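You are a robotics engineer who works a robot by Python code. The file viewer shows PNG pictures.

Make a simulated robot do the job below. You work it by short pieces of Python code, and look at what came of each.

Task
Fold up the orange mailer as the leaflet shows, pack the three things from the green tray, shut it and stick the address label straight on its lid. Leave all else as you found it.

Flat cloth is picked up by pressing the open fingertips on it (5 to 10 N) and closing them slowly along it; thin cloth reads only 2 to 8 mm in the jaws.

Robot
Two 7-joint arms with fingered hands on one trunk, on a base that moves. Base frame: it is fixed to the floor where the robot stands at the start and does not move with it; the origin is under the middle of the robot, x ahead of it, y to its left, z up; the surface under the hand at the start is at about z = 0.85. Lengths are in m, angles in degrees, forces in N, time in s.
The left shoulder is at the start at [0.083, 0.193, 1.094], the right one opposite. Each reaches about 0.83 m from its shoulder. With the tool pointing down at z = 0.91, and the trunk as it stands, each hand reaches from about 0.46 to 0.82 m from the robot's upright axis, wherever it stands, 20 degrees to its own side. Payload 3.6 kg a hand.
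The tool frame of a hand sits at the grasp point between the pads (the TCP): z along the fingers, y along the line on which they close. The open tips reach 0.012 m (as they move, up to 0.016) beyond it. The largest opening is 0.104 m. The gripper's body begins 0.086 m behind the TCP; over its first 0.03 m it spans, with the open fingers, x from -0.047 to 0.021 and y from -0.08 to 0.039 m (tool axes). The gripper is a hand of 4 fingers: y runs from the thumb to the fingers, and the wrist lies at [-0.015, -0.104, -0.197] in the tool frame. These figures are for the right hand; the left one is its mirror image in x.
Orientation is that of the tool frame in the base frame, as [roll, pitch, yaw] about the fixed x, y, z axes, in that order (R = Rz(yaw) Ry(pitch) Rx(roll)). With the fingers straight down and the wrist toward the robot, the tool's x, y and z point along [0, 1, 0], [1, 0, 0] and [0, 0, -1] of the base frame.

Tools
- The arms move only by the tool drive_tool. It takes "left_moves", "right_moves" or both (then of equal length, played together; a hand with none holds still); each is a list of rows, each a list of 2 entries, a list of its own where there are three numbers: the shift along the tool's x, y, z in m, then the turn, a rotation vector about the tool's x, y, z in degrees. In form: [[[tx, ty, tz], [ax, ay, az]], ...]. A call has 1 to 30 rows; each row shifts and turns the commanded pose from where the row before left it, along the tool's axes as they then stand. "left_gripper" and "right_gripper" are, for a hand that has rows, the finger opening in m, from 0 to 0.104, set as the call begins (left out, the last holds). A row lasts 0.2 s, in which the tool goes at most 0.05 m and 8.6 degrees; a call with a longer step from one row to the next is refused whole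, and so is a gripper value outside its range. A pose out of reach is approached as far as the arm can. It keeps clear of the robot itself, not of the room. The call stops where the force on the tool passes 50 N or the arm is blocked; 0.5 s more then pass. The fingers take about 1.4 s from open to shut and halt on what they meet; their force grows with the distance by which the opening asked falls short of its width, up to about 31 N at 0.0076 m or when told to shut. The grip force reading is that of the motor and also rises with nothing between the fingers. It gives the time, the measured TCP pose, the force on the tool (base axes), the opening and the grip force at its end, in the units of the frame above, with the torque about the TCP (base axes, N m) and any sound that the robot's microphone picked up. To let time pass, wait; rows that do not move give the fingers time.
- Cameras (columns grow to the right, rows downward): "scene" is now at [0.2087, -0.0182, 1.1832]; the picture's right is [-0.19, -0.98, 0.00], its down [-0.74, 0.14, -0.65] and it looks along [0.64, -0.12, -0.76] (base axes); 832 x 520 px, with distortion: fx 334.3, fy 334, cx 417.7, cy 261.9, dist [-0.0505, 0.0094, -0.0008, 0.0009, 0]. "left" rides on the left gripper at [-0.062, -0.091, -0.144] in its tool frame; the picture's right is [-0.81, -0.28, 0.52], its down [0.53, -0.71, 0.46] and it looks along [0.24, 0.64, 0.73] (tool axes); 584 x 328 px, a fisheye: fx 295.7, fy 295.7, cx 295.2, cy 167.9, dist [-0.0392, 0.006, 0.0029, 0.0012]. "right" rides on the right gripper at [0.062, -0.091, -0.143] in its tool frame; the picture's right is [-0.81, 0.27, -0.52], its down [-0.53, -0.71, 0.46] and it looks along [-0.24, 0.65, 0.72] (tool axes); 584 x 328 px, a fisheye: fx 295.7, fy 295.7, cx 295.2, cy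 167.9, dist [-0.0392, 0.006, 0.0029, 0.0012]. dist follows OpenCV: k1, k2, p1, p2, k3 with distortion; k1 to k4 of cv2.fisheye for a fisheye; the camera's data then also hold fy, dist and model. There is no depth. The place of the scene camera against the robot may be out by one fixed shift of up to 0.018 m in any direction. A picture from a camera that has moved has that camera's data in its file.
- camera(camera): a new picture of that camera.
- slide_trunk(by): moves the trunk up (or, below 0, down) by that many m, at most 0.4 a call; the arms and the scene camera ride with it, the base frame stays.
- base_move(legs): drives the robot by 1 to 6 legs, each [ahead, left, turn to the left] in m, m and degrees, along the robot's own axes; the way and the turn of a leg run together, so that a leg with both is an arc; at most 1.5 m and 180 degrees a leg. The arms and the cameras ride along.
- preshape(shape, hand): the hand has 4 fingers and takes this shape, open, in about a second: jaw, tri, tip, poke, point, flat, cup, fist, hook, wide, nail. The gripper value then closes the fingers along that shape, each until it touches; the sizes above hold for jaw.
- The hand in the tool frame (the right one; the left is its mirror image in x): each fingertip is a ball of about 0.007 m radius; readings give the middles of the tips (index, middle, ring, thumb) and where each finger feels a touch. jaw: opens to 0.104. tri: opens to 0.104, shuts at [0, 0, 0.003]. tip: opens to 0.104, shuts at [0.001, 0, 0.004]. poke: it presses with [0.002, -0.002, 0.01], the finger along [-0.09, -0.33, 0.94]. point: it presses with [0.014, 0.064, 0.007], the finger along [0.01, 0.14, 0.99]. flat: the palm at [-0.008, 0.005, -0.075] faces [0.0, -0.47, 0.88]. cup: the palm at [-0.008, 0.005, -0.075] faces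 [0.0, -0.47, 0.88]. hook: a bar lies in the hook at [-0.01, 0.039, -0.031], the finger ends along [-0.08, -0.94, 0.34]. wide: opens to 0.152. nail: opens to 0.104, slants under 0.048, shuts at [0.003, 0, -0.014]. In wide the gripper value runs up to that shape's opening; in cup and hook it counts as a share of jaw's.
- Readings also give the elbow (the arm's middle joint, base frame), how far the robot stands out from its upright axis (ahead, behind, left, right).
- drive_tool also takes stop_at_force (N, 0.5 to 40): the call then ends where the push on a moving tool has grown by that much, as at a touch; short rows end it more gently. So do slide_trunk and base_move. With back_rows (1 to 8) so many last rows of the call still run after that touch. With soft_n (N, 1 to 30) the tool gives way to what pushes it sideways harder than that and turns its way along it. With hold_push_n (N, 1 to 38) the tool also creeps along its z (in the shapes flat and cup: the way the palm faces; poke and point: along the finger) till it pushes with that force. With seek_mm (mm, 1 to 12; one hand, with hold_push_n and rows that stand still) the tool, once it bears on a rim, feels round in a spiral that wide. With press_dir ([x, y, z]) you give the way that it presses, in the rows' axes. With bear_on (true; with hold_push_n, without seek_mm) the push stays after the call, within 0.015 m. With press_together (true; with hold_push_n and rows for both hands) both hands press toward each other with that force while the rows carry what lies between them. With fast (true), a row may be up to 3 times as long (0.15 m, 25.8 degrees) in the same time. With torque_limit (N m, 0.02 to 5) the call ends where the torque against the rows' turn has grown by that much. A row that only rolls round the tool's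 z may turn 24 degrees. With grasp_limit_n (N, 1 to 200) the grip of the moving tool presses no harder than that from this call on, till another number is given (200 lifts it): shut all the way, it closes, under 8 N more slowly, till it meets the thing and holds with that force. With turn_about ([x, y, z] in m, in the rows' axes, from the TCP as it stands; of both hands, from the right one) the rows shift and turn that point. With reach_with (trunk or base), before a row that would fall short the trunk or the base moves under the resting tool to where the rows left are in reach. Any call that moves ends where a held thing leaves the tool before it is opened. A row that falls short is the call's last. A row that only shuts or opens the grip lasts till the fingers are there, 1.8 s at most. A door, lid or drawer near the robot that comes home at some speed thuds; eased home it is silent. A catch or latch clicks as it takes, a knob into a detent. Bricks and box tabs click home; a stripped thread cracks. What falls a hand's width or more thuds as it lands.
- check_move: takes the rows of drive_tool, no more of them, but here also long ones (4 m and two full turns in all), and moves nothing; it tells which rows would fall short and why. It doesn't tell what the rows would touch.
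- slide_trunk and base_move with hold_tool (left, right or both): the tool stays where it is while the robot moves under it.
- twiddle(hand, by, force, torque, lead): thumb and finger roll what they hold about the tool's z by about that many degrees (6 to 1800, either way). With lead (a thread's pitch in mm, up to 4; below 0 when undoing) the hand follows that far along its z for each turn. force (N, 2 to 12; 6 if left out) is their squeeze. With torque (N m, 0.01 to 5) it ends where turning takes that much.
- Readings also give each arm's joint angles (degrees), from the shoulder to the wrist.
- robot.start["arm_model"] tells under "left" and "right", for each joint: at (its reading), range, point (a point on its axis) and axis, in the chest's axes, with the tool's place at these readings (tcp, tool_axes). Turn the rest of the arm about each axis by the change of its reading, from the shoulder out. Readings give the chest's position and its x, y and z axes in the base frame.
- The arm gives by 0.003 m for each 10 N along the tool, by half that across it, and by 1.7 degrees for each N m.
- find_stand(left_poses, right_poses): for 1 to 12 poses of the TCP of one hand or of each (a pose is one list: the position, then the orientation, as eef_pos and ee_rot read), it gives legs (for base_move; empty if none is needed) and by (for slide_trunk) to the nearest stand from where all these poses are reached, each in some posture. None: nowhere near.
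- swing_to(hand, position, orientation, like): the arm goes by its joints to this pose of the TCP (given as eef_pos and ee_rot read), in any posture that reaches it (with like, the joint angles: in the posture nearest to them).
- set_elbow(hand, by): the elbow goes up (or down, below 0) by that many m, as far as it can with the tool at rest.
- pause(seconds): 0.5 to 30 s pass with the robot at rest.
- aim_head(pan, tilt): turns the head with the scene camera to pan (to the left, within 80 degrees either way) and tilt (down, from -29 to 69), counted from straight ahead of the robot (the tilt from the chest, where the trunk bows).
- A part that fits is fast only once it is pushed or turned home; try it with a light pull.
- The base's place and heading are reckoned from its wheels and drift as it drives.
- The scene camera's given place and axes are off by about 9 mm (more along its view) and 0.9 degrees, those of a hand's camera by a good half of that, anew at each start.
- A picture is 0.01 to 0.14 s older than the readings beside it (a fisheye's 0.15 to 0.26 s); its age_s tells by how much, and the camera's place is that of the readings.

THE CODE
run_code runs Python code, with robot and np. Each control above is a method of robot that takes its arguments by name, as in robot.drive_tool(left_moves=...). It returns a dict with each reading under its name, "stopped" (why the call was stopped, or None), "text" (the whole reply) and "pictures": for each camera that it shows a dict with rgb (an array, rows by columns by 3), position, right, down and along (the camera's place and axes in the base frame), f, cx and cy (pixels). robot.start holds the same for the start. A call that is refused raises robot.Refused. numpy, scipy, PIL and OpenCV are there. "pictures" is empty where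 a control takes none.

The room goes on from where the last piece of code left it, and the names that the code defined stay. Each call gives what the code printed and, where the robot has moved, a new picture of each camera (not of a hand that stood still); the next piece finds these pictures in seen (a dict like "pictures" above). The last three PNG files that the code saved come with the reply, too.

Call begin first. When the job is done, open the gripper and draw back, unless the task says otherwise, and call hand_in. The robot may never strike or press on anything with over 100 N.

Request:
begin()

```text
The code runs in /workdir/runs/start0.
time: 0.0
left_eef_pos: [0.4394, 0.0912, 1.1339]
left_ee_rot: [-179.9, 0.0, 90.0]
left_wrist_force: [0.8, 0.0, 0.7]
left_moment: [-0.03, 0.01, 0.0]
left_gripper_width: 0.1039
left_grip_force: 0.1
left_shape: jaw
left_fingertips: [[-0.0062, 0.0582, 0.0029], [0.0113, 0.0592, 0.0031], [0.0282, 0.0601, 0.0001], [0.0001, -0.0589, 0.0021]]
left_joint angles: [138.8, 35.7, -57.4, 118.6, 83.6, -115.2, 76.6]
left_elbow: [0.3358, 0.3552, 1.1817]
right_eef_pos: [0.5091, -0.2963, 1.089]
right_ee_rot: [180.0, 0.1, 90.0]
right_wrist_force: [0.9, -0.3, -0.1]
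right_moment: [0.0, 0.01, -0.01]
right_gripper_width: 0.1038
right_grip_force: 0.1
right_shape: jaw
right_fingertips: [[0.0059, 0.0575, 0.0032], [-0.0109, 0.0591, 0.0036], [-0.0276, 0.0587, 0.0005], [-0.0001, -0.0591, 0.0023]]
right_joint angles: [110.1, 58.9, -33.2, 109.9, -109.0, 107.6, -144.2]
right_elbow: [0.2581, -0.4508, 1.0811]
trunk travel left (down, up): [-0.325, 0.211]
robot x, y, heading: [-0.002, -0.0013, -0.1]
stands out: [0.585, 0.279, 0.428, 0.53]
chest position: [0.0667, -0.0005, 1.1051]
chest axes: [[0.8388, 0.0, -0.5444], [0.0, 1.0, 0.0], [0.5444, 0.0, 0.8388]]
head pan, tilt: [-10.7, 49.3]
at 0 s; pictures: scene, right, left
```

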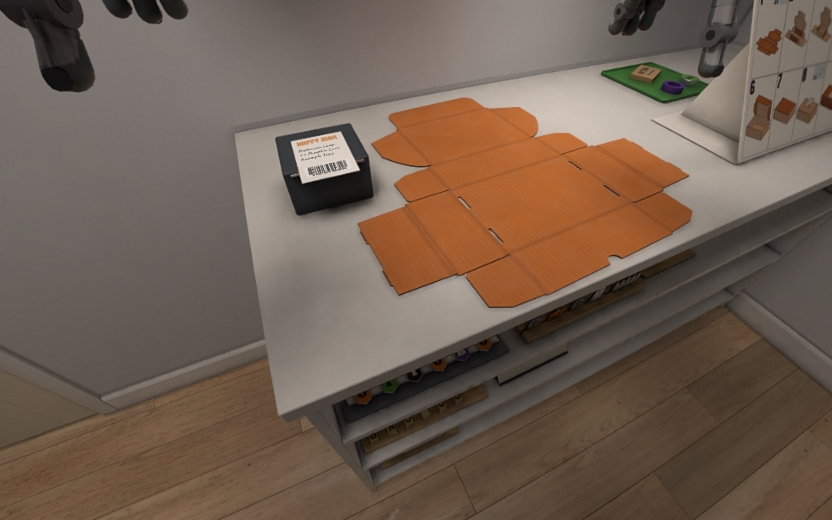

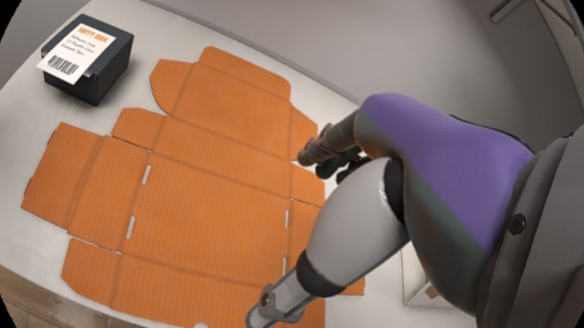

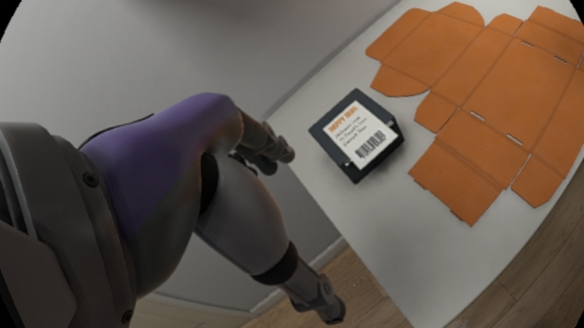

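```python
import cv2, numpy as np
from PIL import Image
print(robot.start.keys())
print(robot.start['arm_model'])
p=robot.start['pictures']['scene']
print({k:v for k,v in p.items() if k!='rgb'})
r=robot.aim_head(pan=-48,tilt=32)
print(r['text'])
c=robot.camera(camera='scene')
print(c.keys())
print(c['text'])
```

```text
dict_keys(['stopped', 'text', 'time', 'left_eef_pos', 'left_ee_rot', 'left_wrist_force', 'left_moment', 'left_gripper_width', 'left_grip_force', 'left_shape', 'left_fingertips', 'left_joint angles', 'left_elbow', 'right_eef_pos', 'right_ee_rot', 'right_wrist_force', 'right_moment', 'right_gripper_width', 'right_grip_force', 'right_shape', 'right_fingertips', 'right_joint angles', 'right_elbow', 'trunk travel left (down, up)', 'robot x, y, heading', 'stands out', 'chest position', 'chest axes', 'head pan, tilt', 'pictures', 'arm_model'])
{'left': {'at': [138.8, 35.66, -57.43, 118.62, 83.55, -115.17, 76.64], 'range': [[-66.0, 170.0], [-23.0, 147.0], [-147.0, 147.0], [2.0, 144.0], [-164.0, 164.0], [-115.0, 115.0], [-172.0, 172.0]], 'point': [[0.02, 0.1246, 0.0], [0.02, 0.1926, 0.0], [0.0701, 0.2472, 0.0572], [0.1846, 0.3545, 0.2119], [0.167, 0.2788, 0.2692], [0.1028, 0.1064, 0.3364], [0.1544, 0.1063, 0.3175]], 'axis': [[0.0, -1.0, 0.0], [-0.7524, 0.0, 0.6587], [-0.5352, -0.583, -0.6114], [0.8408, -0.4374, -0.319], [0.3278, 0.8803, -0.3429], [-0.3336, -0.2317, -0.9138], [-0.9394, 0.0003, 0.3429]], 'slides': [False, False, False, False, False, False, False], 'tcp': [0.2977, 0.0913, 0.2277], 'tool_axes': [[0.0, 1.0, -0.0008], [0.8392, 0.0004, 0.5438], [0.5438, -0.0006, -0.8392]]}, 'right': {'at': [110.08, 58.92, -33.23, 109.88, -109.03, 107.62, -144.23], 'range': [[-66.0, 170.0], [-23.0, 147.0], [-147.0, 147.0], [2.0, 144.0], [-164.0, 164.0], [-115.0, 115.0],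 [-172.0, 172.0]], 'point': [[0.02, -0.1246, 0.0], [0.02, -0.1926, 0.0], [0.0654, -0.2728, 0.0166], [0.1758, -0.4516, 0.0829], [0.1887, -0.4209, 0.1737], [0.1847, -0.3118, 0.3362], [0.2364, -0.3118, 0.3174]], 'axis': [[0.0, -1.0, 0.0], [0.3433, 0.0, -0.9392], [0.4849, -0.8564, 0.1772], [-0.861, -0.4319, 0.2688], [-0.0204, 0.5572, 0.8301], [-0.1997, 0.8113, -0.5495], [0.9399, 0.0, -0.3415]], 'slides': [False, False, False, False, False, False, False], 'tcp': [0.3798, -0.2968, 0.2278], 'tool_axes': [[-0.0001, 1.0, -0.0002], [0.8384, 0.0002, 0.5451], [0.5451, -0.0001, -0.8384]]}}
{'position': array([ 0.2087, -0.0182,  1.1832]), 'right': array([-0.186 , -0.9826,  0.    ]), 'down': array([-0.7448,  0.141 , -0.6522]), 'along': array([ 0.6408, -0.1213, -0.7581]), 'f': 334.3, 'cx': 417.7, 'cy': 261.9, 'fy': 334.0, 'dist': array([-0.0505,  0.0094, -0.0008,  0.0009,  0.    ]), 'model': 'radial', 'age_s': 0.033}
time: 1.4
left_eef_pos: [0.4394, 0.0912, 1.1339]
left_ee_rot: [-179.9, 0.0, 90.0]
left_wrist_force: [-0.5, 0.4, -0.4]
left_moment: [-0.01, -0.04, 0.03]
left_gripper_width: 0.1039
left_grip_force: 0.0
left_shape: jaw
left_fingertips: [[-0.0062, 0.0582, 0.0029], [0.0113, 0.0592, 0.0031], [0.0282, 0.0601, 0.0001], [0.0001, -0.0589, 0.0021]]
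left_joint angles: [138.8, 35.7, -57.4, 118.6, 83.6, -115.2, 76.6]
left_elbow: [0.3358, 0.3552, 1.1817]
right_eef_pos: [0.5091, -0.2962, 1.089]
right_ee_rot: [180.0, 0.1, 90.0]
right_wrist_force: [-0.6, 0.0, -1.2]
right_moment: [0.0, -0.01, 0.0]
right_gripper_width: 0.1038
right_grip_force: 0.0
right_shape: jaw
right_fingertips: [[0.0059, 0.0575, 0.0032], [-0.0109, 0.0591, 0.0036], [-0.0276, 0.0587, 0.0005], [-0.0001, -0.0591, 0.0023]]
right_joint angles: [110.1, 58.9, -33.2, 109.9, -109.0, 107.6, -144.2]
right_elbow: [0.2581, -0.4508, 1.0811]
trunk travel left (down, up): [-0.325, 0.211]
robot x, y, heading: [-0.002, -0.0013, -0.1]
stands out: [0.585, 0.279, 0.428, 0.53]
chest position: [0.0666, -0.0005, 1.1051]
chest axes: [[0.8388, 0.0, -0.5444], [0.0, 1.0, 0.0], [0.5444, 0.0, 0.8388]]
head pan, tilt: [-48.0, 32.1]
dict_keys(['stopped', 'text', 'taken', 'pictures'])
taken
at 1 s; pictures: scene
```

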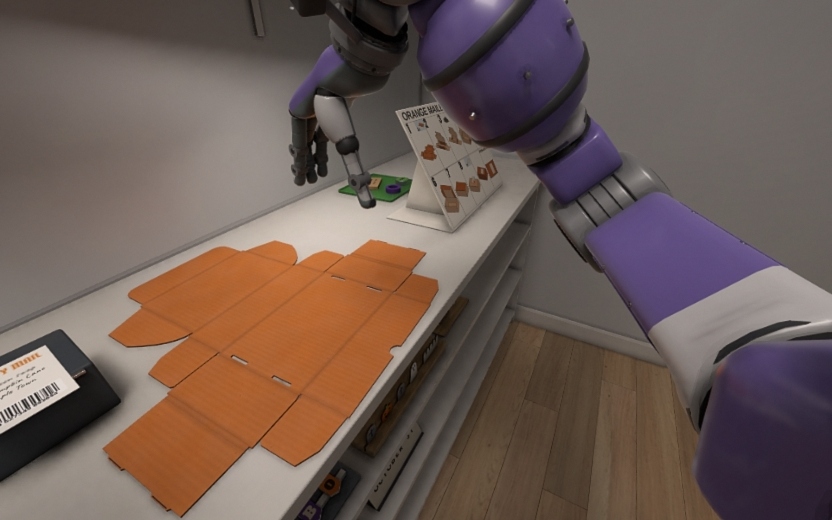

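```python
from scipy.spatial.transform import Rotation as Rot
def ray(p,u,v):
    K=np.array([[p['f'],0,p['cx']],[0,p.get('fy',p['f']),p['cy']],[0,0,1]])
    pt=np.array([[[u,v]]],float)
    if p['model']=='radial':
        n=cv2.undistortPoints(pt,K,np.array(p['dist']))[0,0]
    else:
        n=cv2.fisheye.undistortPoints(pt,K,np.array(p['dist'][:4]))[0,0]
    d=n[0]*p['right']+n[1]*p['down']+p['along']
    return np.array(p['position']),d/np.linalg.norm(d)
def bp(p,u,v,z=0.85):
    o,d=ray(p,u,v); return o+d*(z-o[2])/d[2]
def proj(p,P):
    P=np.atleast_2d(np.array(P,float))-p['position']
    Q=np.stack([P@p['right'],P@p['down'],P@p['along']],1)
    K=np.array([[p['f'],0,p['cx']],[0,p.get('fy',p['f']),p['cy']],[0,0,1]])
    if p['model']=='radial':
        r=cv2.projectPoints(Q,np.zeros(3),np.zeros(3),K,np.array(p['dist']))[0][:,0]
    else:
        r=cv2.fisheye.projectPoints(Q[None],np.zeros(3),np.zeros(3),K,np.array(p['dist'][:4]))[0][0]
    return r
def tri(obs):
    A=np.zeros((3,3));b=np.zeros(3)
    rs=[ray(*o) for o in obs]
    for o,d in rs:
        M=np.eye(3)-np.outer(d,d);A+=M;b+=M@o
    X=np.linalg.solve(A,b)
    return X,[np.linalg.norm(np.cross(X-o,d)) for o,d in rs]
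def crop(p,box,name,s=3):
    im=Image.fromarray(p['rgb']).crop(box); im=im.resize((im.width*s,im.height*s),Image.LANCZOS); im.save(name)
np.set_printoptions(precision=4,suppress=True)
S0=robot.start['pictures']
p=S0['scene']
print(S0['left']['model'])
for n,(u,v) in dict(tableFL=(279,415),tableFR=(830,180),tableBL=(234,131),tableBR=(720,48),leafA=(738,164),leafB=(651,119),tray=(660,83),slotL1=(464,203),slotL2=(494,234),slotR1=(574,164),slotR2=(611,189),notch=(613,257),lid=(435,104),printer=(330,205)).items():
    print(n,bp(p,u,v))
print(tri([(S0['scene'],464,203),(S0['right'],146.5,174),(S0['left'],478,116)]))
print(tri([(S0['scene'],494,234),(S0['right'],130.5,227),(S0['left'],509,140)]))
```

```text
fisheye
tableFL [0.3249 0.095  0.85  ]
tableFR [ 0.5424 -0.8331  0.85  ]
tableBL [0.9085 0.2332 0.85  ]
tableBR [ 1.2133 -1.2141  0.85  ]
leafA [ 0.6151 -0.7008  0.85  ]
leafB [ 0.7993 -0.647   0.85  ]
tray [ 0.9763 -0.8046  0.85  ]
slotL1 [ 0.5956 -0.1646  0.85  ]
slotL2 [ 0.5216 -0.1877  0.85  ]
slotR1 [ 0.6655 -0.3892  0.85  ]
slotR2 [ 0.587  -0.4148  0.85  ]
notch [ 0.4497 -0.3325  0.85  ]
lid [ 0.9448 -0.1971  0.85  ]
printer [0.63   0.0404 0.85  ]
(array([ 0.5934, -0.1639,  0.8537]), [np.float64(0.0014409122374948722), np.float64(0.00111902763468653), np.float64(0.0024477669892287706)])
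(array([ 0.5213, -0.1839,  0.8502]), [np.float64(0.0034764290826352308), np.float64(0.0052472373607395095), np.float64(0.007028375727693412)])
at 1 s; pictures: none, as the robot has not moved
```

```python
robot.aim_head(pan=-80,tilt=55); a=robot.camera(camera='scene')['pictures']['scene']; Image.fromarray(a['rgb']).save('a.png')
robot.aim_head(pan=80,tilt=50); a=robot.camera(camera='scene')['pictures']['scene']; Image.fromarray(a['rgb']).save('b.png')
robot.aim_head(pan=0,tilt=69)
```

```text
at 8 s; pictures: scene, a.png, b.png
```

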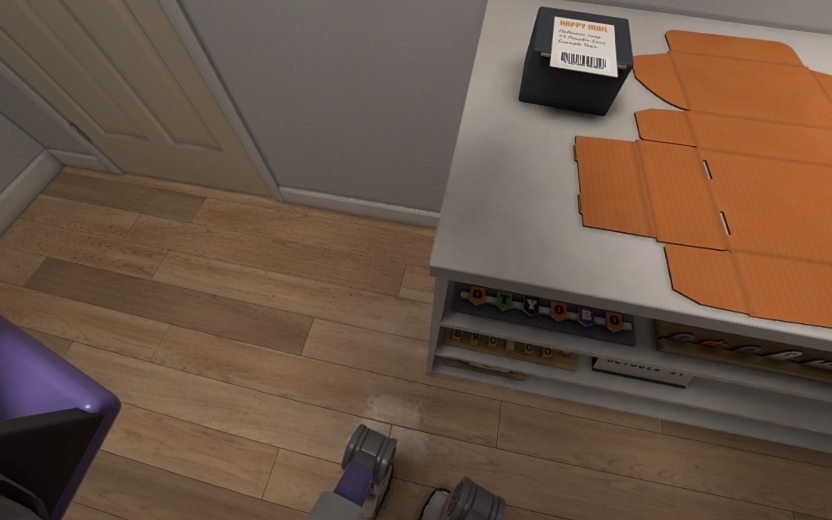

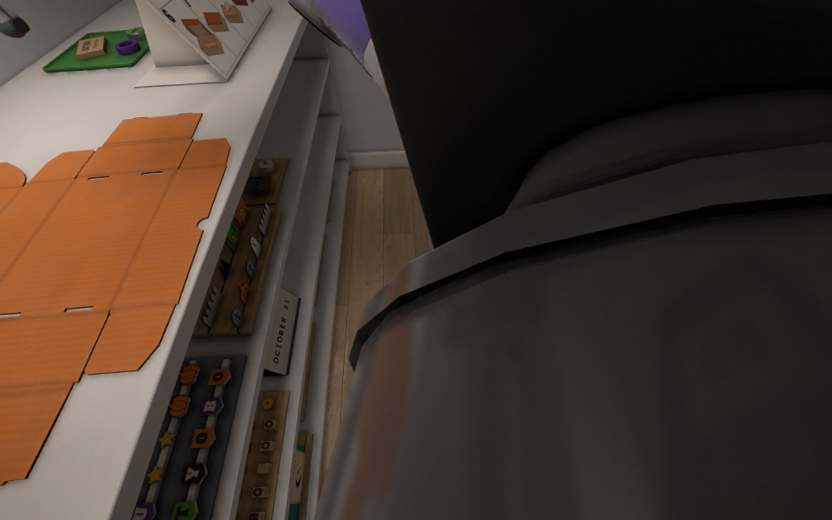

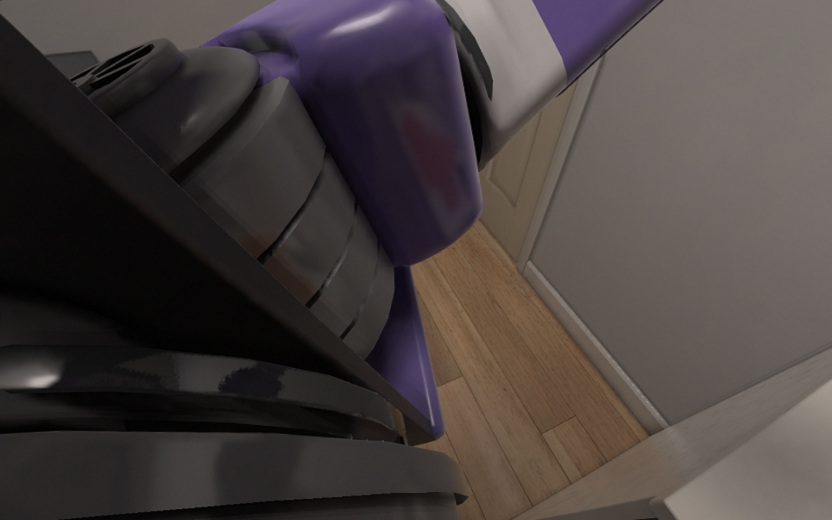

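```python
robot.aim_head(pan=-48,tilt=32); p=robot.camera(camera='scene')['pictures']['scene']
print(bp(p,515,320,0),bp(p,660,366,0))
r=robot.base_move(legs=[[-0.17,0,13.2],[0,-0.70,0]])
print(r['text'])
robot.aim_head(pan=-5,tilt=25)
```

```text
[ 0.6592 -0.1278  0.    ] [ 0.7155 -0.6386  0.    ]
time: 16.5
left_eef_pos: [0.3919, -0.5114, 1.134]
left_ee_rot: [-180.0, 0.0, 103.1]
left_wrist_force: [-0.5, -0.4, -0.4]
left_moment: [0.02, 0.01, -0.01]
left_gripper_width: 0.1039
left_grip_force: 0.0
left_shape: jaw
left_fingertips: [[-0.0062, 0.0582, 0.0029], [0.0113, 0.0592, 0.0031], [0.0282, 0.0601, 0.0001], [0.0001, -0.0589, 0.0021]]
left_joint angles: [138.8, 35.7, -57.4, 118.6, 83.5, -115.2, 76.6]
left_elbow: [0.232, -0.2806, 1.1816]
right_eef_pos: [0.549, -0.8743, 1.0895]
right_ee_rot: [-180.0, 0.0, 103.2]
right_wrist_force: [0.1, 0.1, -0.6]
right_moment: [-0.02, 0.01, 0.03]
right_gripper_width: 0.1038
right_grip_force: 0.1
right_shape: jaw
right_fingertips: [[0.0059, 0.0575, 0.0032], [-0.0109, 0.0591, 0.0036], [-0.0276, 0.0587, 0.0005], [-0.0001, -0.0591, 0.0023]]
right_joint angles: [110.1, 58.9, -33.2, 109.9, -109.0, 107.6, -144.2]
right_elbow: [0.3414, -1.0818, 1.0765]
trunk travel left (down, up): [-0.325, 0.211]
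robot x, y, heading: [-0.0162, -0.7015, 13.2]
stands out: [0.585, 0.279, 0.429, 0.529]
chest position: [0.051, -0.6881, 1.1048]
chest axes: [[0.8167, 0.1915, -0.5444], [-0.2286, 0.9735, -0.0005], [0.5299, 0.1249, 0.8388]]
head pan, tilt: [25.5, 62.8]
at 18 s; pictures: scene, right, left
```

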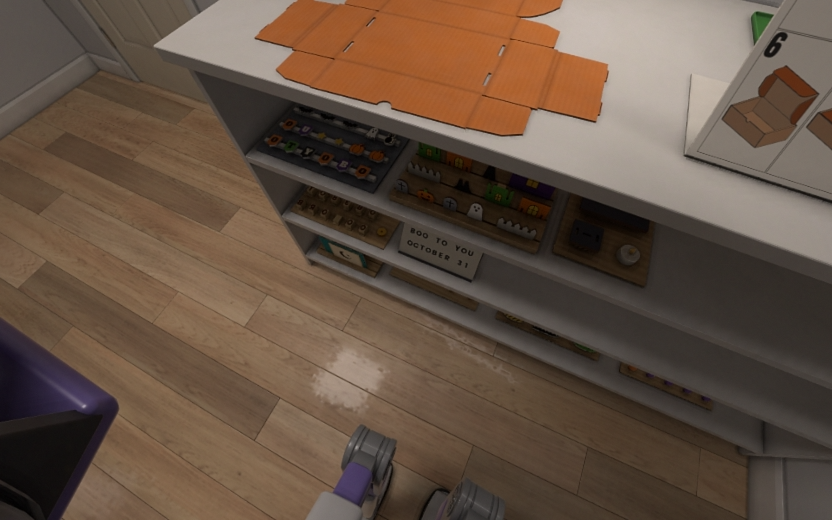

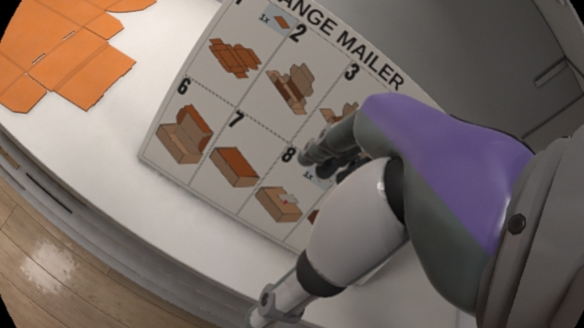

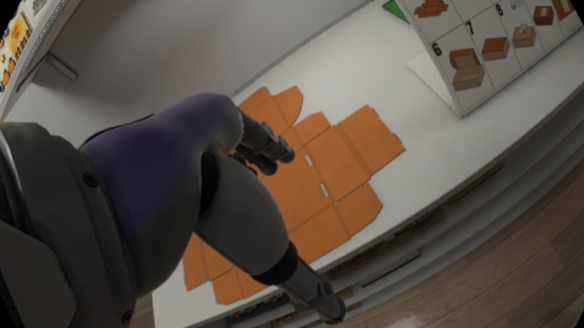

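```python
r=robot.aim_head(pan=-5,tilt=25)
print(r['stopped'],r['head pan, tilt'],r['time'])
print(r['text'][:300])
r=robot.pause(seconds=1);print(r['head pan, tilt'])
```

```text
None [25.5, 62.8] 18.5
time: 18.5
left_eef_pos: [0.3925, -0.5132, 1.1335]
left_ee_rot: [-180.0, -0.1, 103.1]
left_wrist_force: [1.5, 0.7, 0.4]
left_moment: [0.02, -0.02, -0.01]
left_gripper_width: 0.1039
left_grip_force: 0.1
left_shape: jaw
left_fingertips: [[-0.0062, 0.0582, 0.0029], [0.0113, 0.0592, 0.0031], [0.0282, 0.
[25.5, 62.8]
at 20 s; pictures: scene
```

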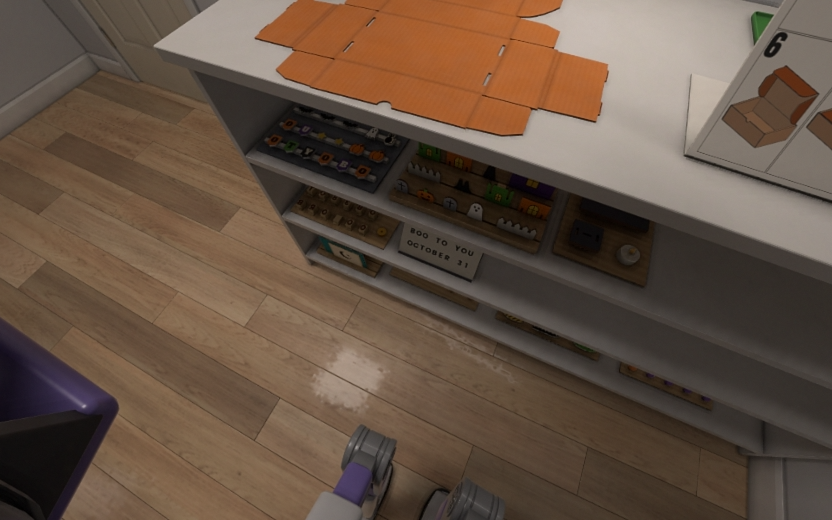

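```python
r=robot.aim_head(pan=25,tilt=50)
print(r['text'][-400:]); print([k for k in r.keys()])
for pa,ti in [(30,62),(35,55),(20,62),(0,45)]:
    r=robot.aim_head(pan=pa,tilt=ti); print(pa,ti,r['stopped'],r['head pan, tilt'],r['time'])
```

```text
es: [110.1, 58.9, -33.2, 109.9, -109.0, 107.6, -144.2]
right_elbow: [0.3414, -1.0818, 1.0765]
trunk travel left (down, up): [-0.325, 0.211]
robot x, y, heading: [-0.0162, -0.7017, 13.2]
stands out: [0.585, 0.279, 0.428, 0.53]
chest position: [0.0501, -0.687, 1.1049]
chest axes: [[0.8166, 0.1917, -0.5444], [-0.2285, 0.9735, 0.0], [0.53, 0.1244, 0.8388]]
head pan, tilt: [25.5, 62.8]
cut short: leg 1
['stopped', 'text', 'time', 'left_eef_pos', 'left_ee_rot', 'left_wrist_force', 'left_moment', 'left_gripper_width', 'left_grip_force', 'left_shape', 'left_fingertips', 'left_joint angles', 'left_elbow', 'right_eef_pos', 'right_ee_rot', 'right_wrist_force', 'right_moment', 'right_gripper_width', 'right_grip_force', 'right_shape', 'right_fingertips', 'right_joint angles', 'right_elbow', 'trunk travel left (down, up)', 'robot x, y, heading', 'stands out', 'chest position', 'chest axes', 'head pan, tilt', 'cut short', 'pictures']
30 62 None [30.0, 62.1] 21.6
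35 55 None [35.0, 55.1] 22.6
20 62 None [28.4, 58.1] 23.7
0 45 None [0.0, 44.9] 25.2
at 25 s; pictures: scene
```

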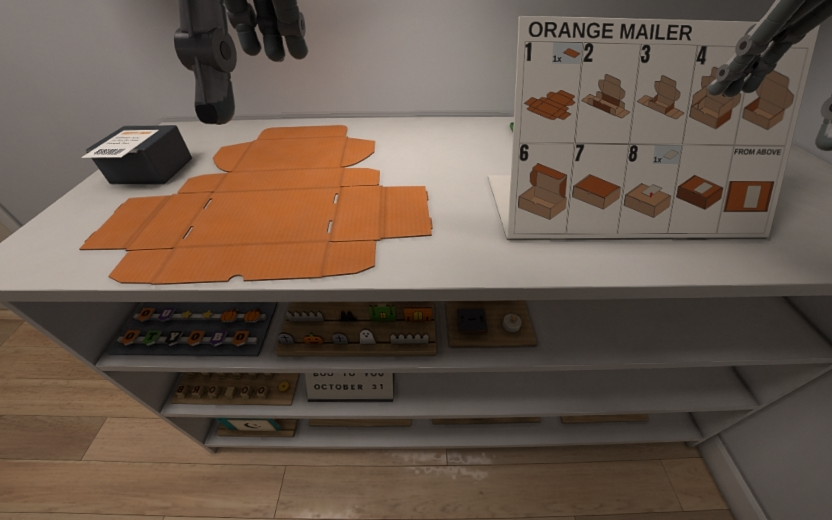

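```python
ST={}
def upd(r):
    if 'left_eef_pos' in r: ST.update(r)
    return r
def pose(h):
    return np.array(ST[h+'_eef_pos'],float), Rot.from_euler('xyz',ST[h+'_ee_rot'],degrees=True)
def rows_between(p0,R0,p1,R1,n):
    rows=[];dv=(R0.inv()*R1).as_rotvec()/n
    R=R0
    for i in range(n):
        rows.append([list(map(float,R.inv().apply((p1-p0)/n))),list(map(float,np.degrees(dv)))])
        R=R*Rot.from_rotvec(dv)
    return rows
def nrows(p0,R0,p1,R1,step,ang):
    return max(1,int(np.ceil(np.linalg.norm(p1-p0)/step)),int(np.ceil(np.degrees((R0.inv()*R1).magnitude())/ang)))
def brief(r):
    s='t%.0f'%r['time']
    if r.get('stopped'): s+=' STOP:'+str(r['stopped'])
    for h in ('left','right'):
        s+='\n %s p%s r%s F%s w%.4f g%.1f'%(h[0],r[h+'_eef_pos'],r[h+'_ee_rot'],r[h+'_wrist_force'],r[h+'_gripper_width'],r[h+'_grip_force'])
    known={'stopped','text','time','pictures','trunk travel left (down, up)','robot x, y, heading','stands out','chest position','chest axes','head pan, tilt'}
    for k in r:
        if k in known: continue
        if k.split('_',1)[-1] in ('eef_pos','ee_rot','wrist_force','moment','gripper_width','grip_force','shape','fingertips','joint angles','elbow'): continue
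        s+='\n  %s: %s'%(k,r[k])
    print(s)
def cam(c='scene'):
    return robot.camera(camera=c)['pictures'][c]
upd(robot.pause(seconds=0.5))
p0,R0=pose('right')
hd=np.radians(13.2); fw=np.array([np.cos(hd),np.sin(hd),0]); lf=np.array([-np.sin(hd),np.cos(hd),0]); UP=np.array([0,0,1.])
p1=p0-0.12*fw-0.10*lf-0.10*UP
rows=rows_between(p0,R0,p1,R0,6)
print(robot.check_move(right_moves=rows)['text'])
r=upd(robot.drive_tool(right_moves=rows));brief(r)
r=robot.aim_head(pan=-25,tilt=25)
a=cam(); crop(a,(250,100,650,420),'a.png',3)
```

```text
every row is in reach
right fingertips at the last pose, as now bent (base frame): [[0.51, -0.981, 0.986], [0.514, -0.997, 0.985], [0.518, -1.014, 0.989], [0.397, -1.014, 0.987]]
t27
 l p[0.3923, -0.5131, 1.1334] r[-180.0, 0.0, 103.1] F[0.3, 0.0, -0.1] w0.1039 g0.1
 r p[0.4547, -1.0018, 0.99] r[179.9, 0.0, 103.3] F[0.0, 0.8, 0.8] w0.1037 g0.0
  right joints allow a turn about the tool's z of: [60.0, -10.0]
at 29 s; pictures: scene, right, a.png
```

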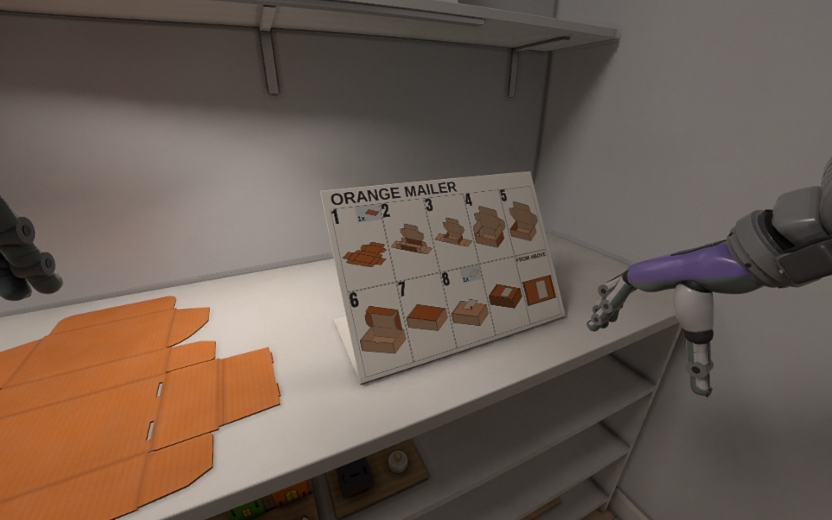

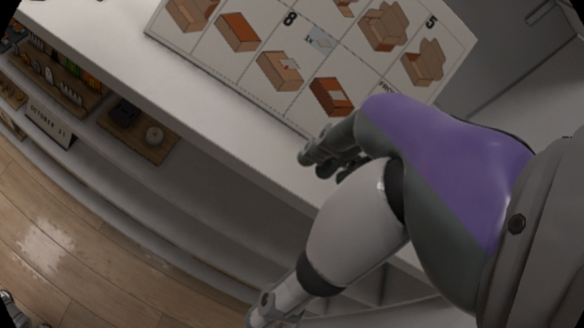

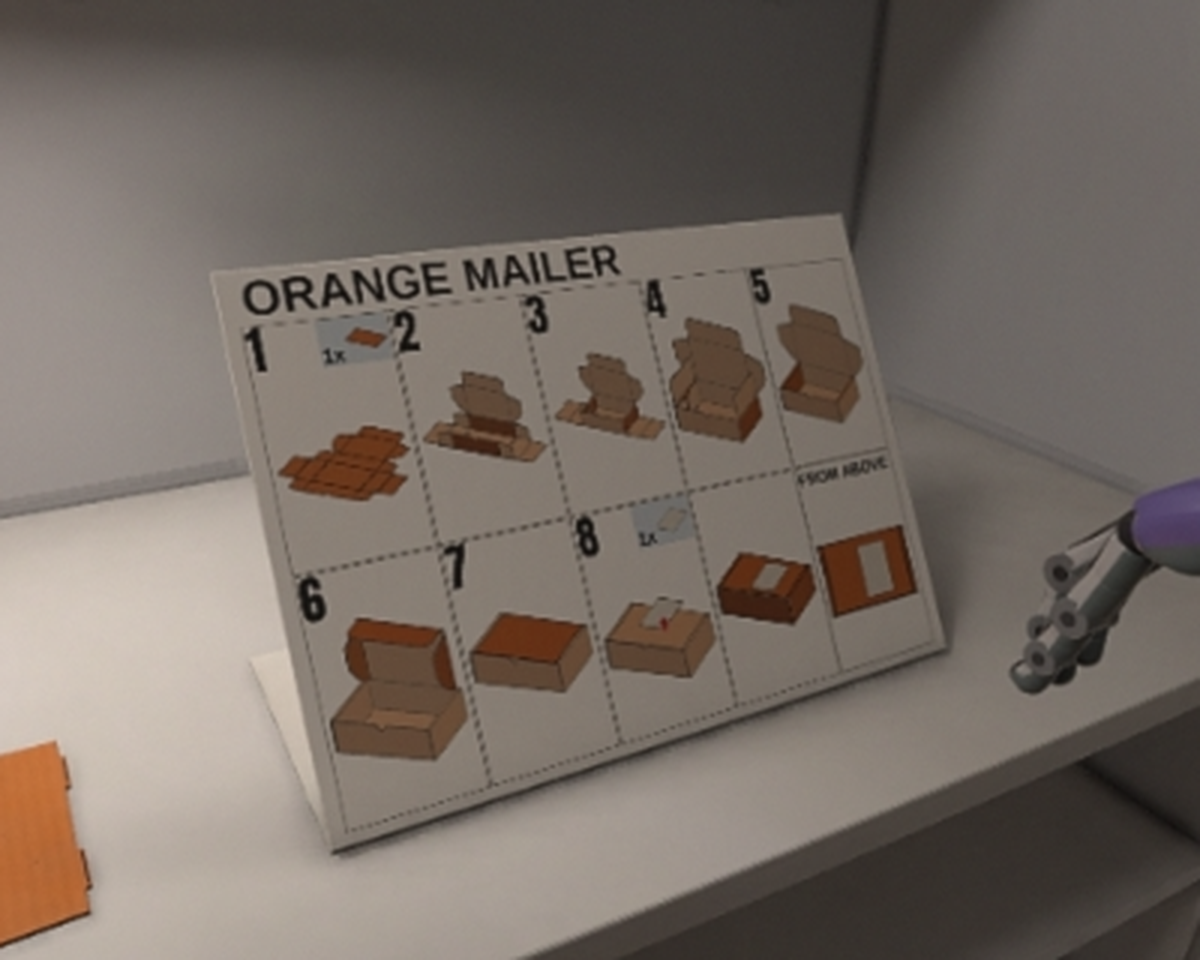

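```python
def rob(P):
    x,y,h=ST['robot x, y, heading'];h=np.radians(h)
    d=np.array(P)-[x,y,0]
    return np.array([d[0]*np.cos(h)+d[1]*np.sin(h),-d[0]*np.sin(h)+d[1]*np.cos(h),d[2]])
p=seen['scene']
for n,(u,v,z) in dict(leafL=(361,383,.85),leafR=(566,316,.85),tableR=(690,315,.85),tableBR=(545,232,.85),wallfloor=(640,505,0.0)).items():
    print(n,bp(p,u,v,z),rob(bp(p,u,v,z)))
print(ST['stands out'],rob(p['position']))
```

```text
leafL [ 0.6008 -0.6935  0.85  ] [ 0.6026 -0.1329  0.85  ]
leafR [ 0.6975 -1.1059  0.85  ] [ 0.6025 -0.5565  0.85  ]
tableR [ 0.644  -1.3601  0.85  ] [ 0.4925 -0.7917  0.85  ]
tableBR [ 1.1561 -1.3322  0.85  ] [ 0.9974 -0.8816  0.85  ]
wallfloor [ 0.69   -1.5831  0.    ] [ 0.4863 -1.0193  0.    ]
[0.516, 0.279, 0.428, 0.558] [ 0.2229 -0.0519  1.2299]
at 29 s; pictures: none, as the robot has not moved
```

```python
def goto(h,p1,R1=None,step=0.04,ang=8,grip=None,q=True,**kw):
    p0,R0=pose(h)
    if R1 is None: R1=R0
    p1=np.array(p1,float)
    n=nrows(p0,R0,p1,R1,step,ang)
    rows=rows_between(p0,R0,p1,R1,n)
    for i in range(0,n,30):
        a={h+'_moves':rows[i:i+30]}
        if grip is not None: a[h+'_gripper']=grip
        r=upd(robot.drive_tool(**a,**kw))
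        if r['stopped']: break
    if q: brief(r)
    return r
p0,R0=pose('left')
goto('left',p0+0.17*lf-0.10*UP)
p0,R0=pose('right')
goto('right',p0-0.04*fw+0.04*UP)
r=upd(robot.base_move(legs=[[0.17,-0.14,0]]));brief(r);print(r['robot x, y, heading'],r['stands out'])
r=robot.aim_head(pan=-20,tilt=35)
a=cam(); 
```

```text
t30
 l p[0.3545, -0.3465, 1.0338] r[-180.0, 0.0, 103.1] F[0.0, 1.0, -0.4] w0.1039 g0.1
 r p[0.4551, -1.0017, 0.9904] r[179.9, 0.0, 103.2] F[0.4, 0.3, -0.1] w0.1037 g0.0
  left joints allow a turn about the tool's z of: [210.0, -120.0]
t31
 l p[0.3547, -0.3462, 1.0343] r[-180.0, -0.1, 103.1] F[-1.1, -0.3, 0.2] w0.1039 g0.1
 r p[0.4153, -1.0099, 1.0304] r[179.9, 0.0, 103.2] F[0.1, -0.4, -0.4] w0.1037 g0.1
  right joints allow a turn about the tool's z of: [350.0, -10.0]
t33
 l p[0.5579, -0.4457, 1.0344] r[-180.0, -0.1, 103.0] F[1.1, -0.3, 0.9] w0.1039 g0.1
 r p[0.6177, -1.1075, 1.0301] r[-180.0, 0.0, 103.1] F[-0.6, 0.0, -0.7] w0.1037 g0.0
[0.1909, -0.8004, 13.4] [0.517, 0.279, 0.559, 0.543]
at 34 s; pictures: scene, right, left
```

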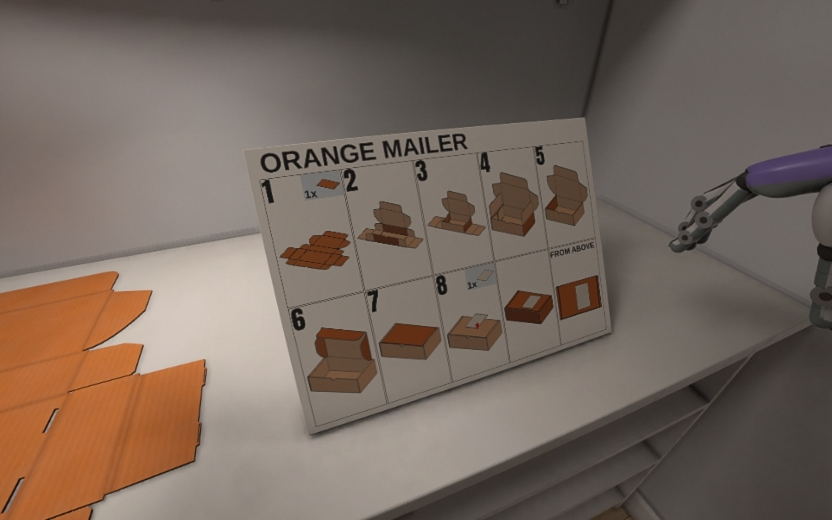

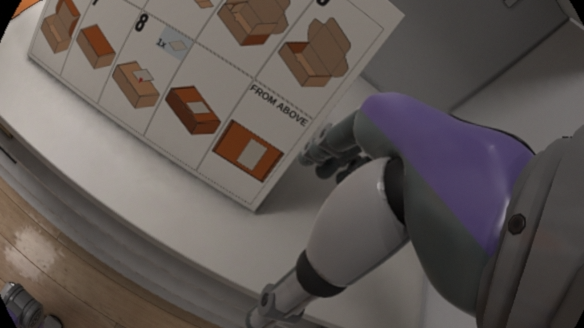

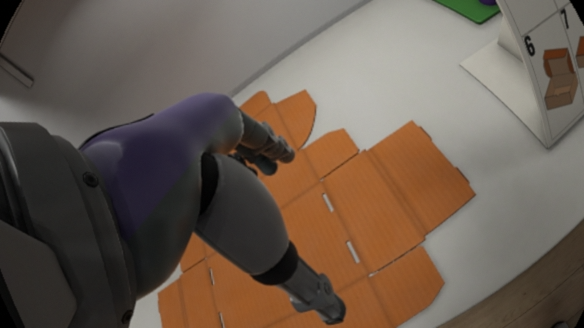

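```python
r=upd(robot.slide_trunk(by=-0.08));brief(r);print(r['chest position'],r['chest axes'],r['stands out'])
r=robot.aim_head(pan=-20,tilt=25)
ims=[cam() for i in range(4)]
a=dict(ims[0]); a['rgb']=np.clip(np.mean([i['rgb'] for i in ims],0)*1.5,0,255).astype(np.uint8)
LEAF=a
crop(a,(230,110,630,290),'a.png',4)
crop(a,(230,250,630,440),'b.png',4)
```

```text
t36
 l p[0.5572, -0.4454, 0.9557] r[179.8, 0.2, 103.1] F[-0.9, -0.2, 0.5] w0.1039 g0.1
 r p[0.6172, -1.1079, 0.9514] r[179.9, 0.2, 103.0] F[0.2, -0.4, -0.1] w0.1037 g0.1
[0.2665, -0.7815, 1.0278] [[0.7766, 0.1805, -0.6035], [-0.2264, 0.974, 0.0], [0.5878, 0.1366, 0.7974]] [0.516, 0.293, 0.558, 0.522]
at 37 s; pictures: scene, right, left, a.png, b.png
```

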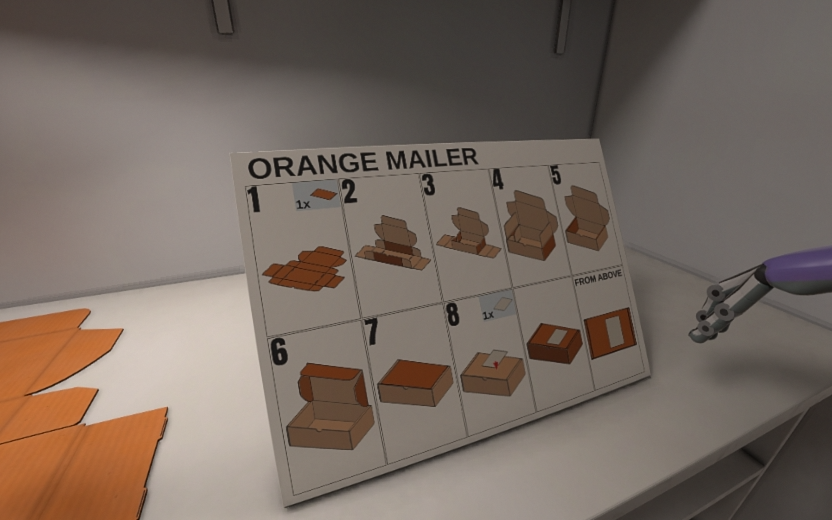

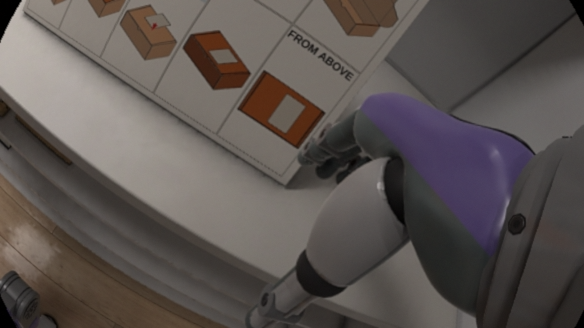

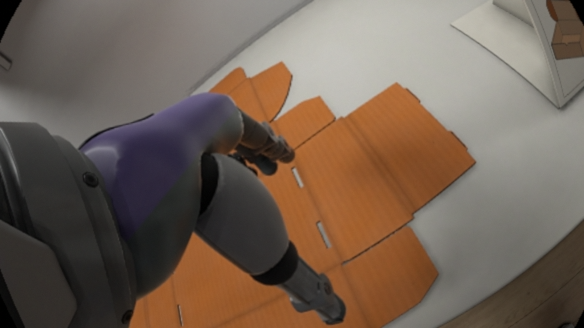

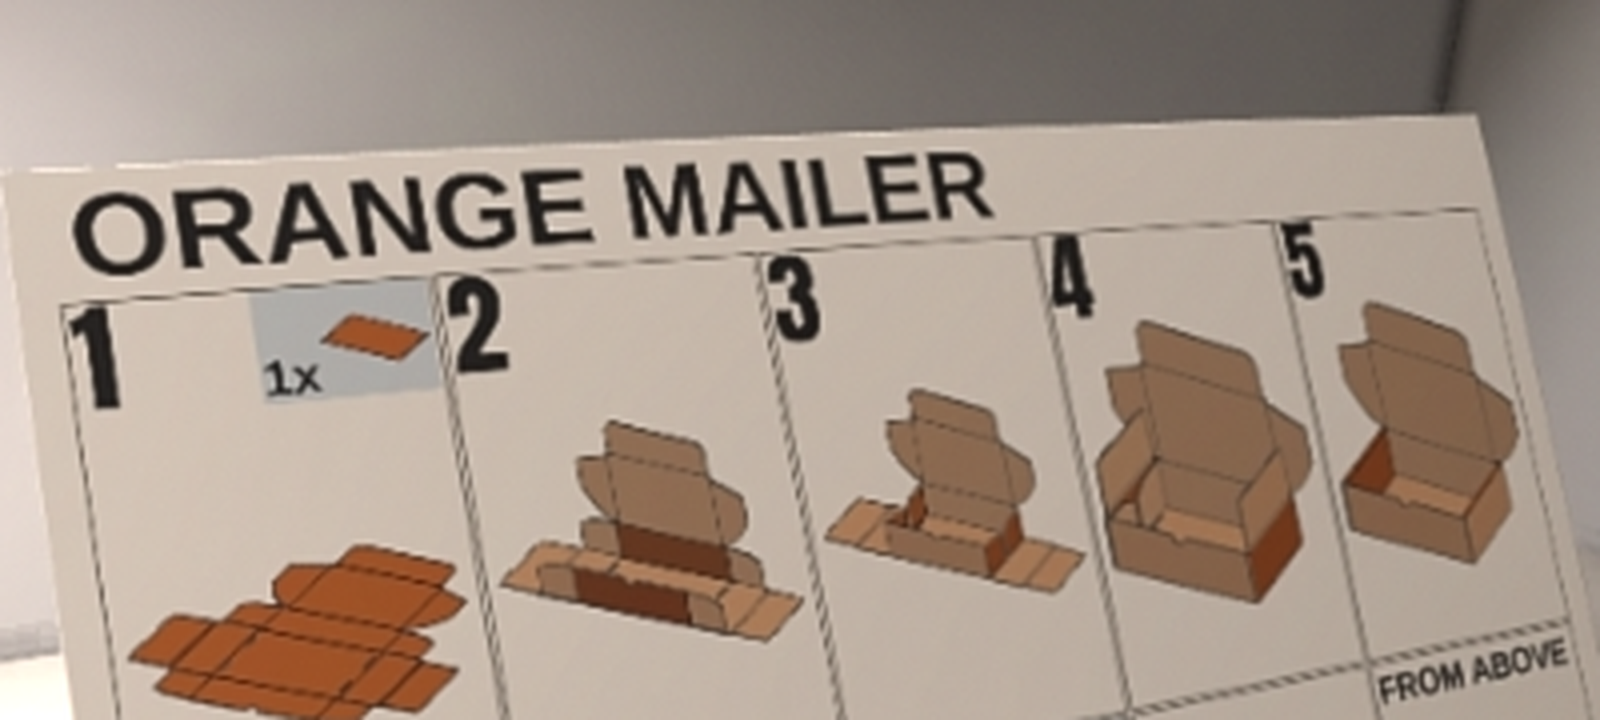

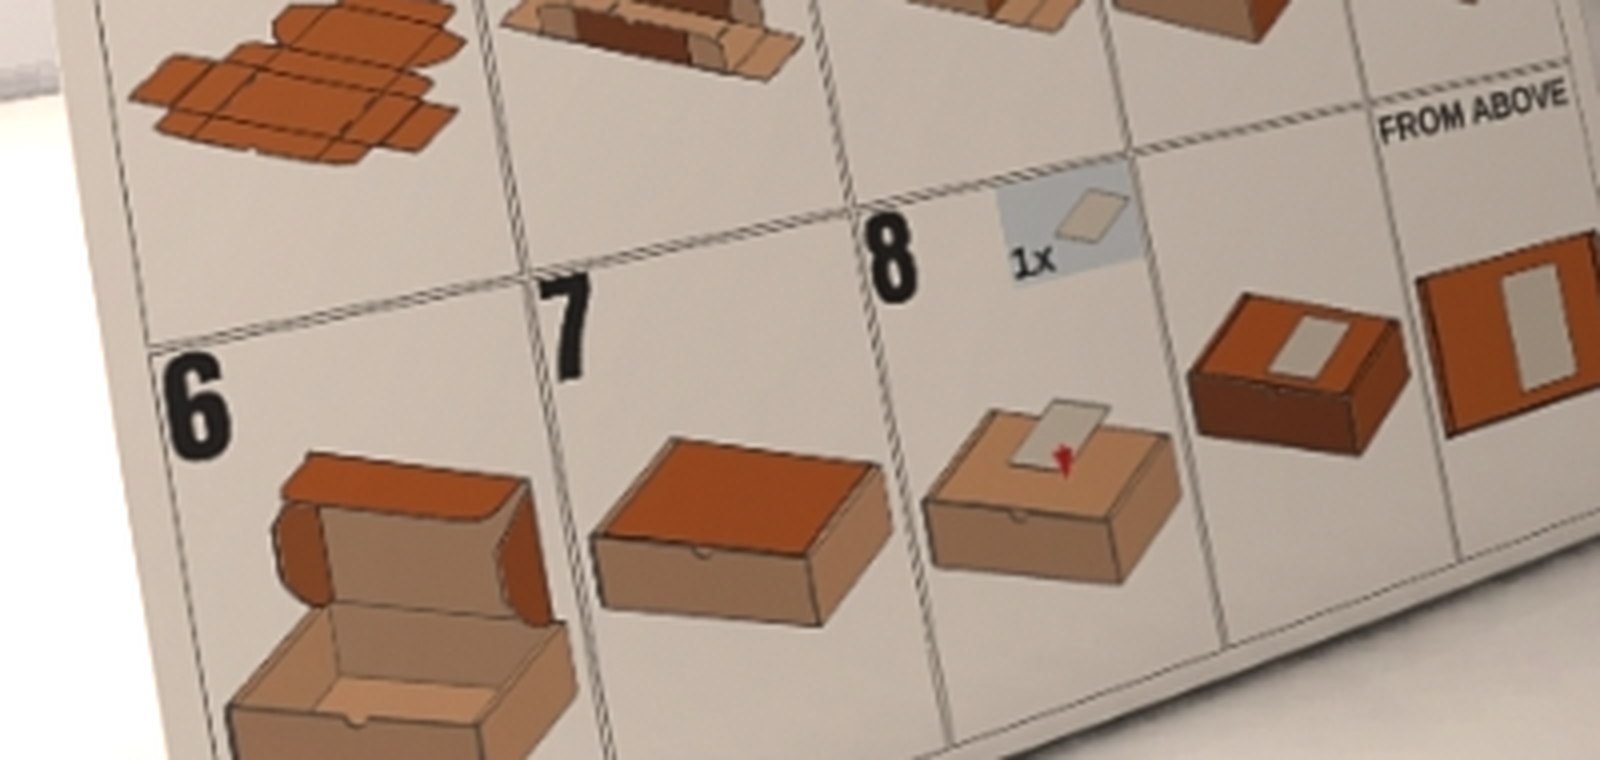

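```python
def ortho(p,O,ex,ey,w,h,res):
    # image of plane: O is top-left, ex to right, ey down
    nu,nv=int(w/res),int(h/res)
    U,V=np.meshgrid(np.arange(nu)*res,np.arange(nv)*res)
    P=O+U[...,None]*ex+V[...,None]*ey
    uv=proj(p,P.reshape(-1,3)).reshape(nv,nu,2).astype(np.float32)
    return cv2.remap(p['rgb'],uv[...,0],uv[...,1],cv2.INTER_CUBIC)
p=seen['scene']
A=bp(p,287,508,.852);B=bp(p,651,377,.852)
ex=(B-A)/np.linalg.norm(B-A)
o,d=ray(p,231,153); t=np.dot(A-o,ex)/np.dot(d,ex); 
o2,d2=ray(p,599,138); t2=np.dot(B-o2,ex)/np.dot(d2,ex); C=o2+d2*t2
print(A,B,o+d*t,C)
ey=(B-C)/np.linalg.norm(B-C)
im=ortho(LEAF,A+(C-B),ex,ey,np.linalg.norm(B-A),np.linalg.norm(B-C),0.0003)
Image.fromarray(im).save('a.png')
q=dict(seen['right']); q['rgb']=np.clip(q['rgb']*1.5,0,255).astype(np.uint8)
im=ortho(q,A+(C-B)+0.24*ex+0.12*ey,ex,ey,0.22,0.2,0.0002)
Image.fromarray(im).save('b.png')
r=upd(robot.slide_trunk(by=0.16));brief(r)
```

```text
[ 0.6024 -0.6952  0.852 ] [ 0.7004 -1.1039  0.852 ] [ 0.7418 -0.6618  1.1153] [ 0.8518 -1.0676  1.1151]
t40
 l p[0.5562, -0.4447, 1.1135] r[-179.9, 0.2, 103.1] F[1.0, 0.2, -0.4] w0.1039 g0.0
 r p[0.6166, -1.1073, 1.1099] r[179.9, 0.1, 103.0] F[0.5, 0.3, 0.6] w0.1037 g0.2
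at 40 s; pictures: scene, right, left, a.png, b.png
```

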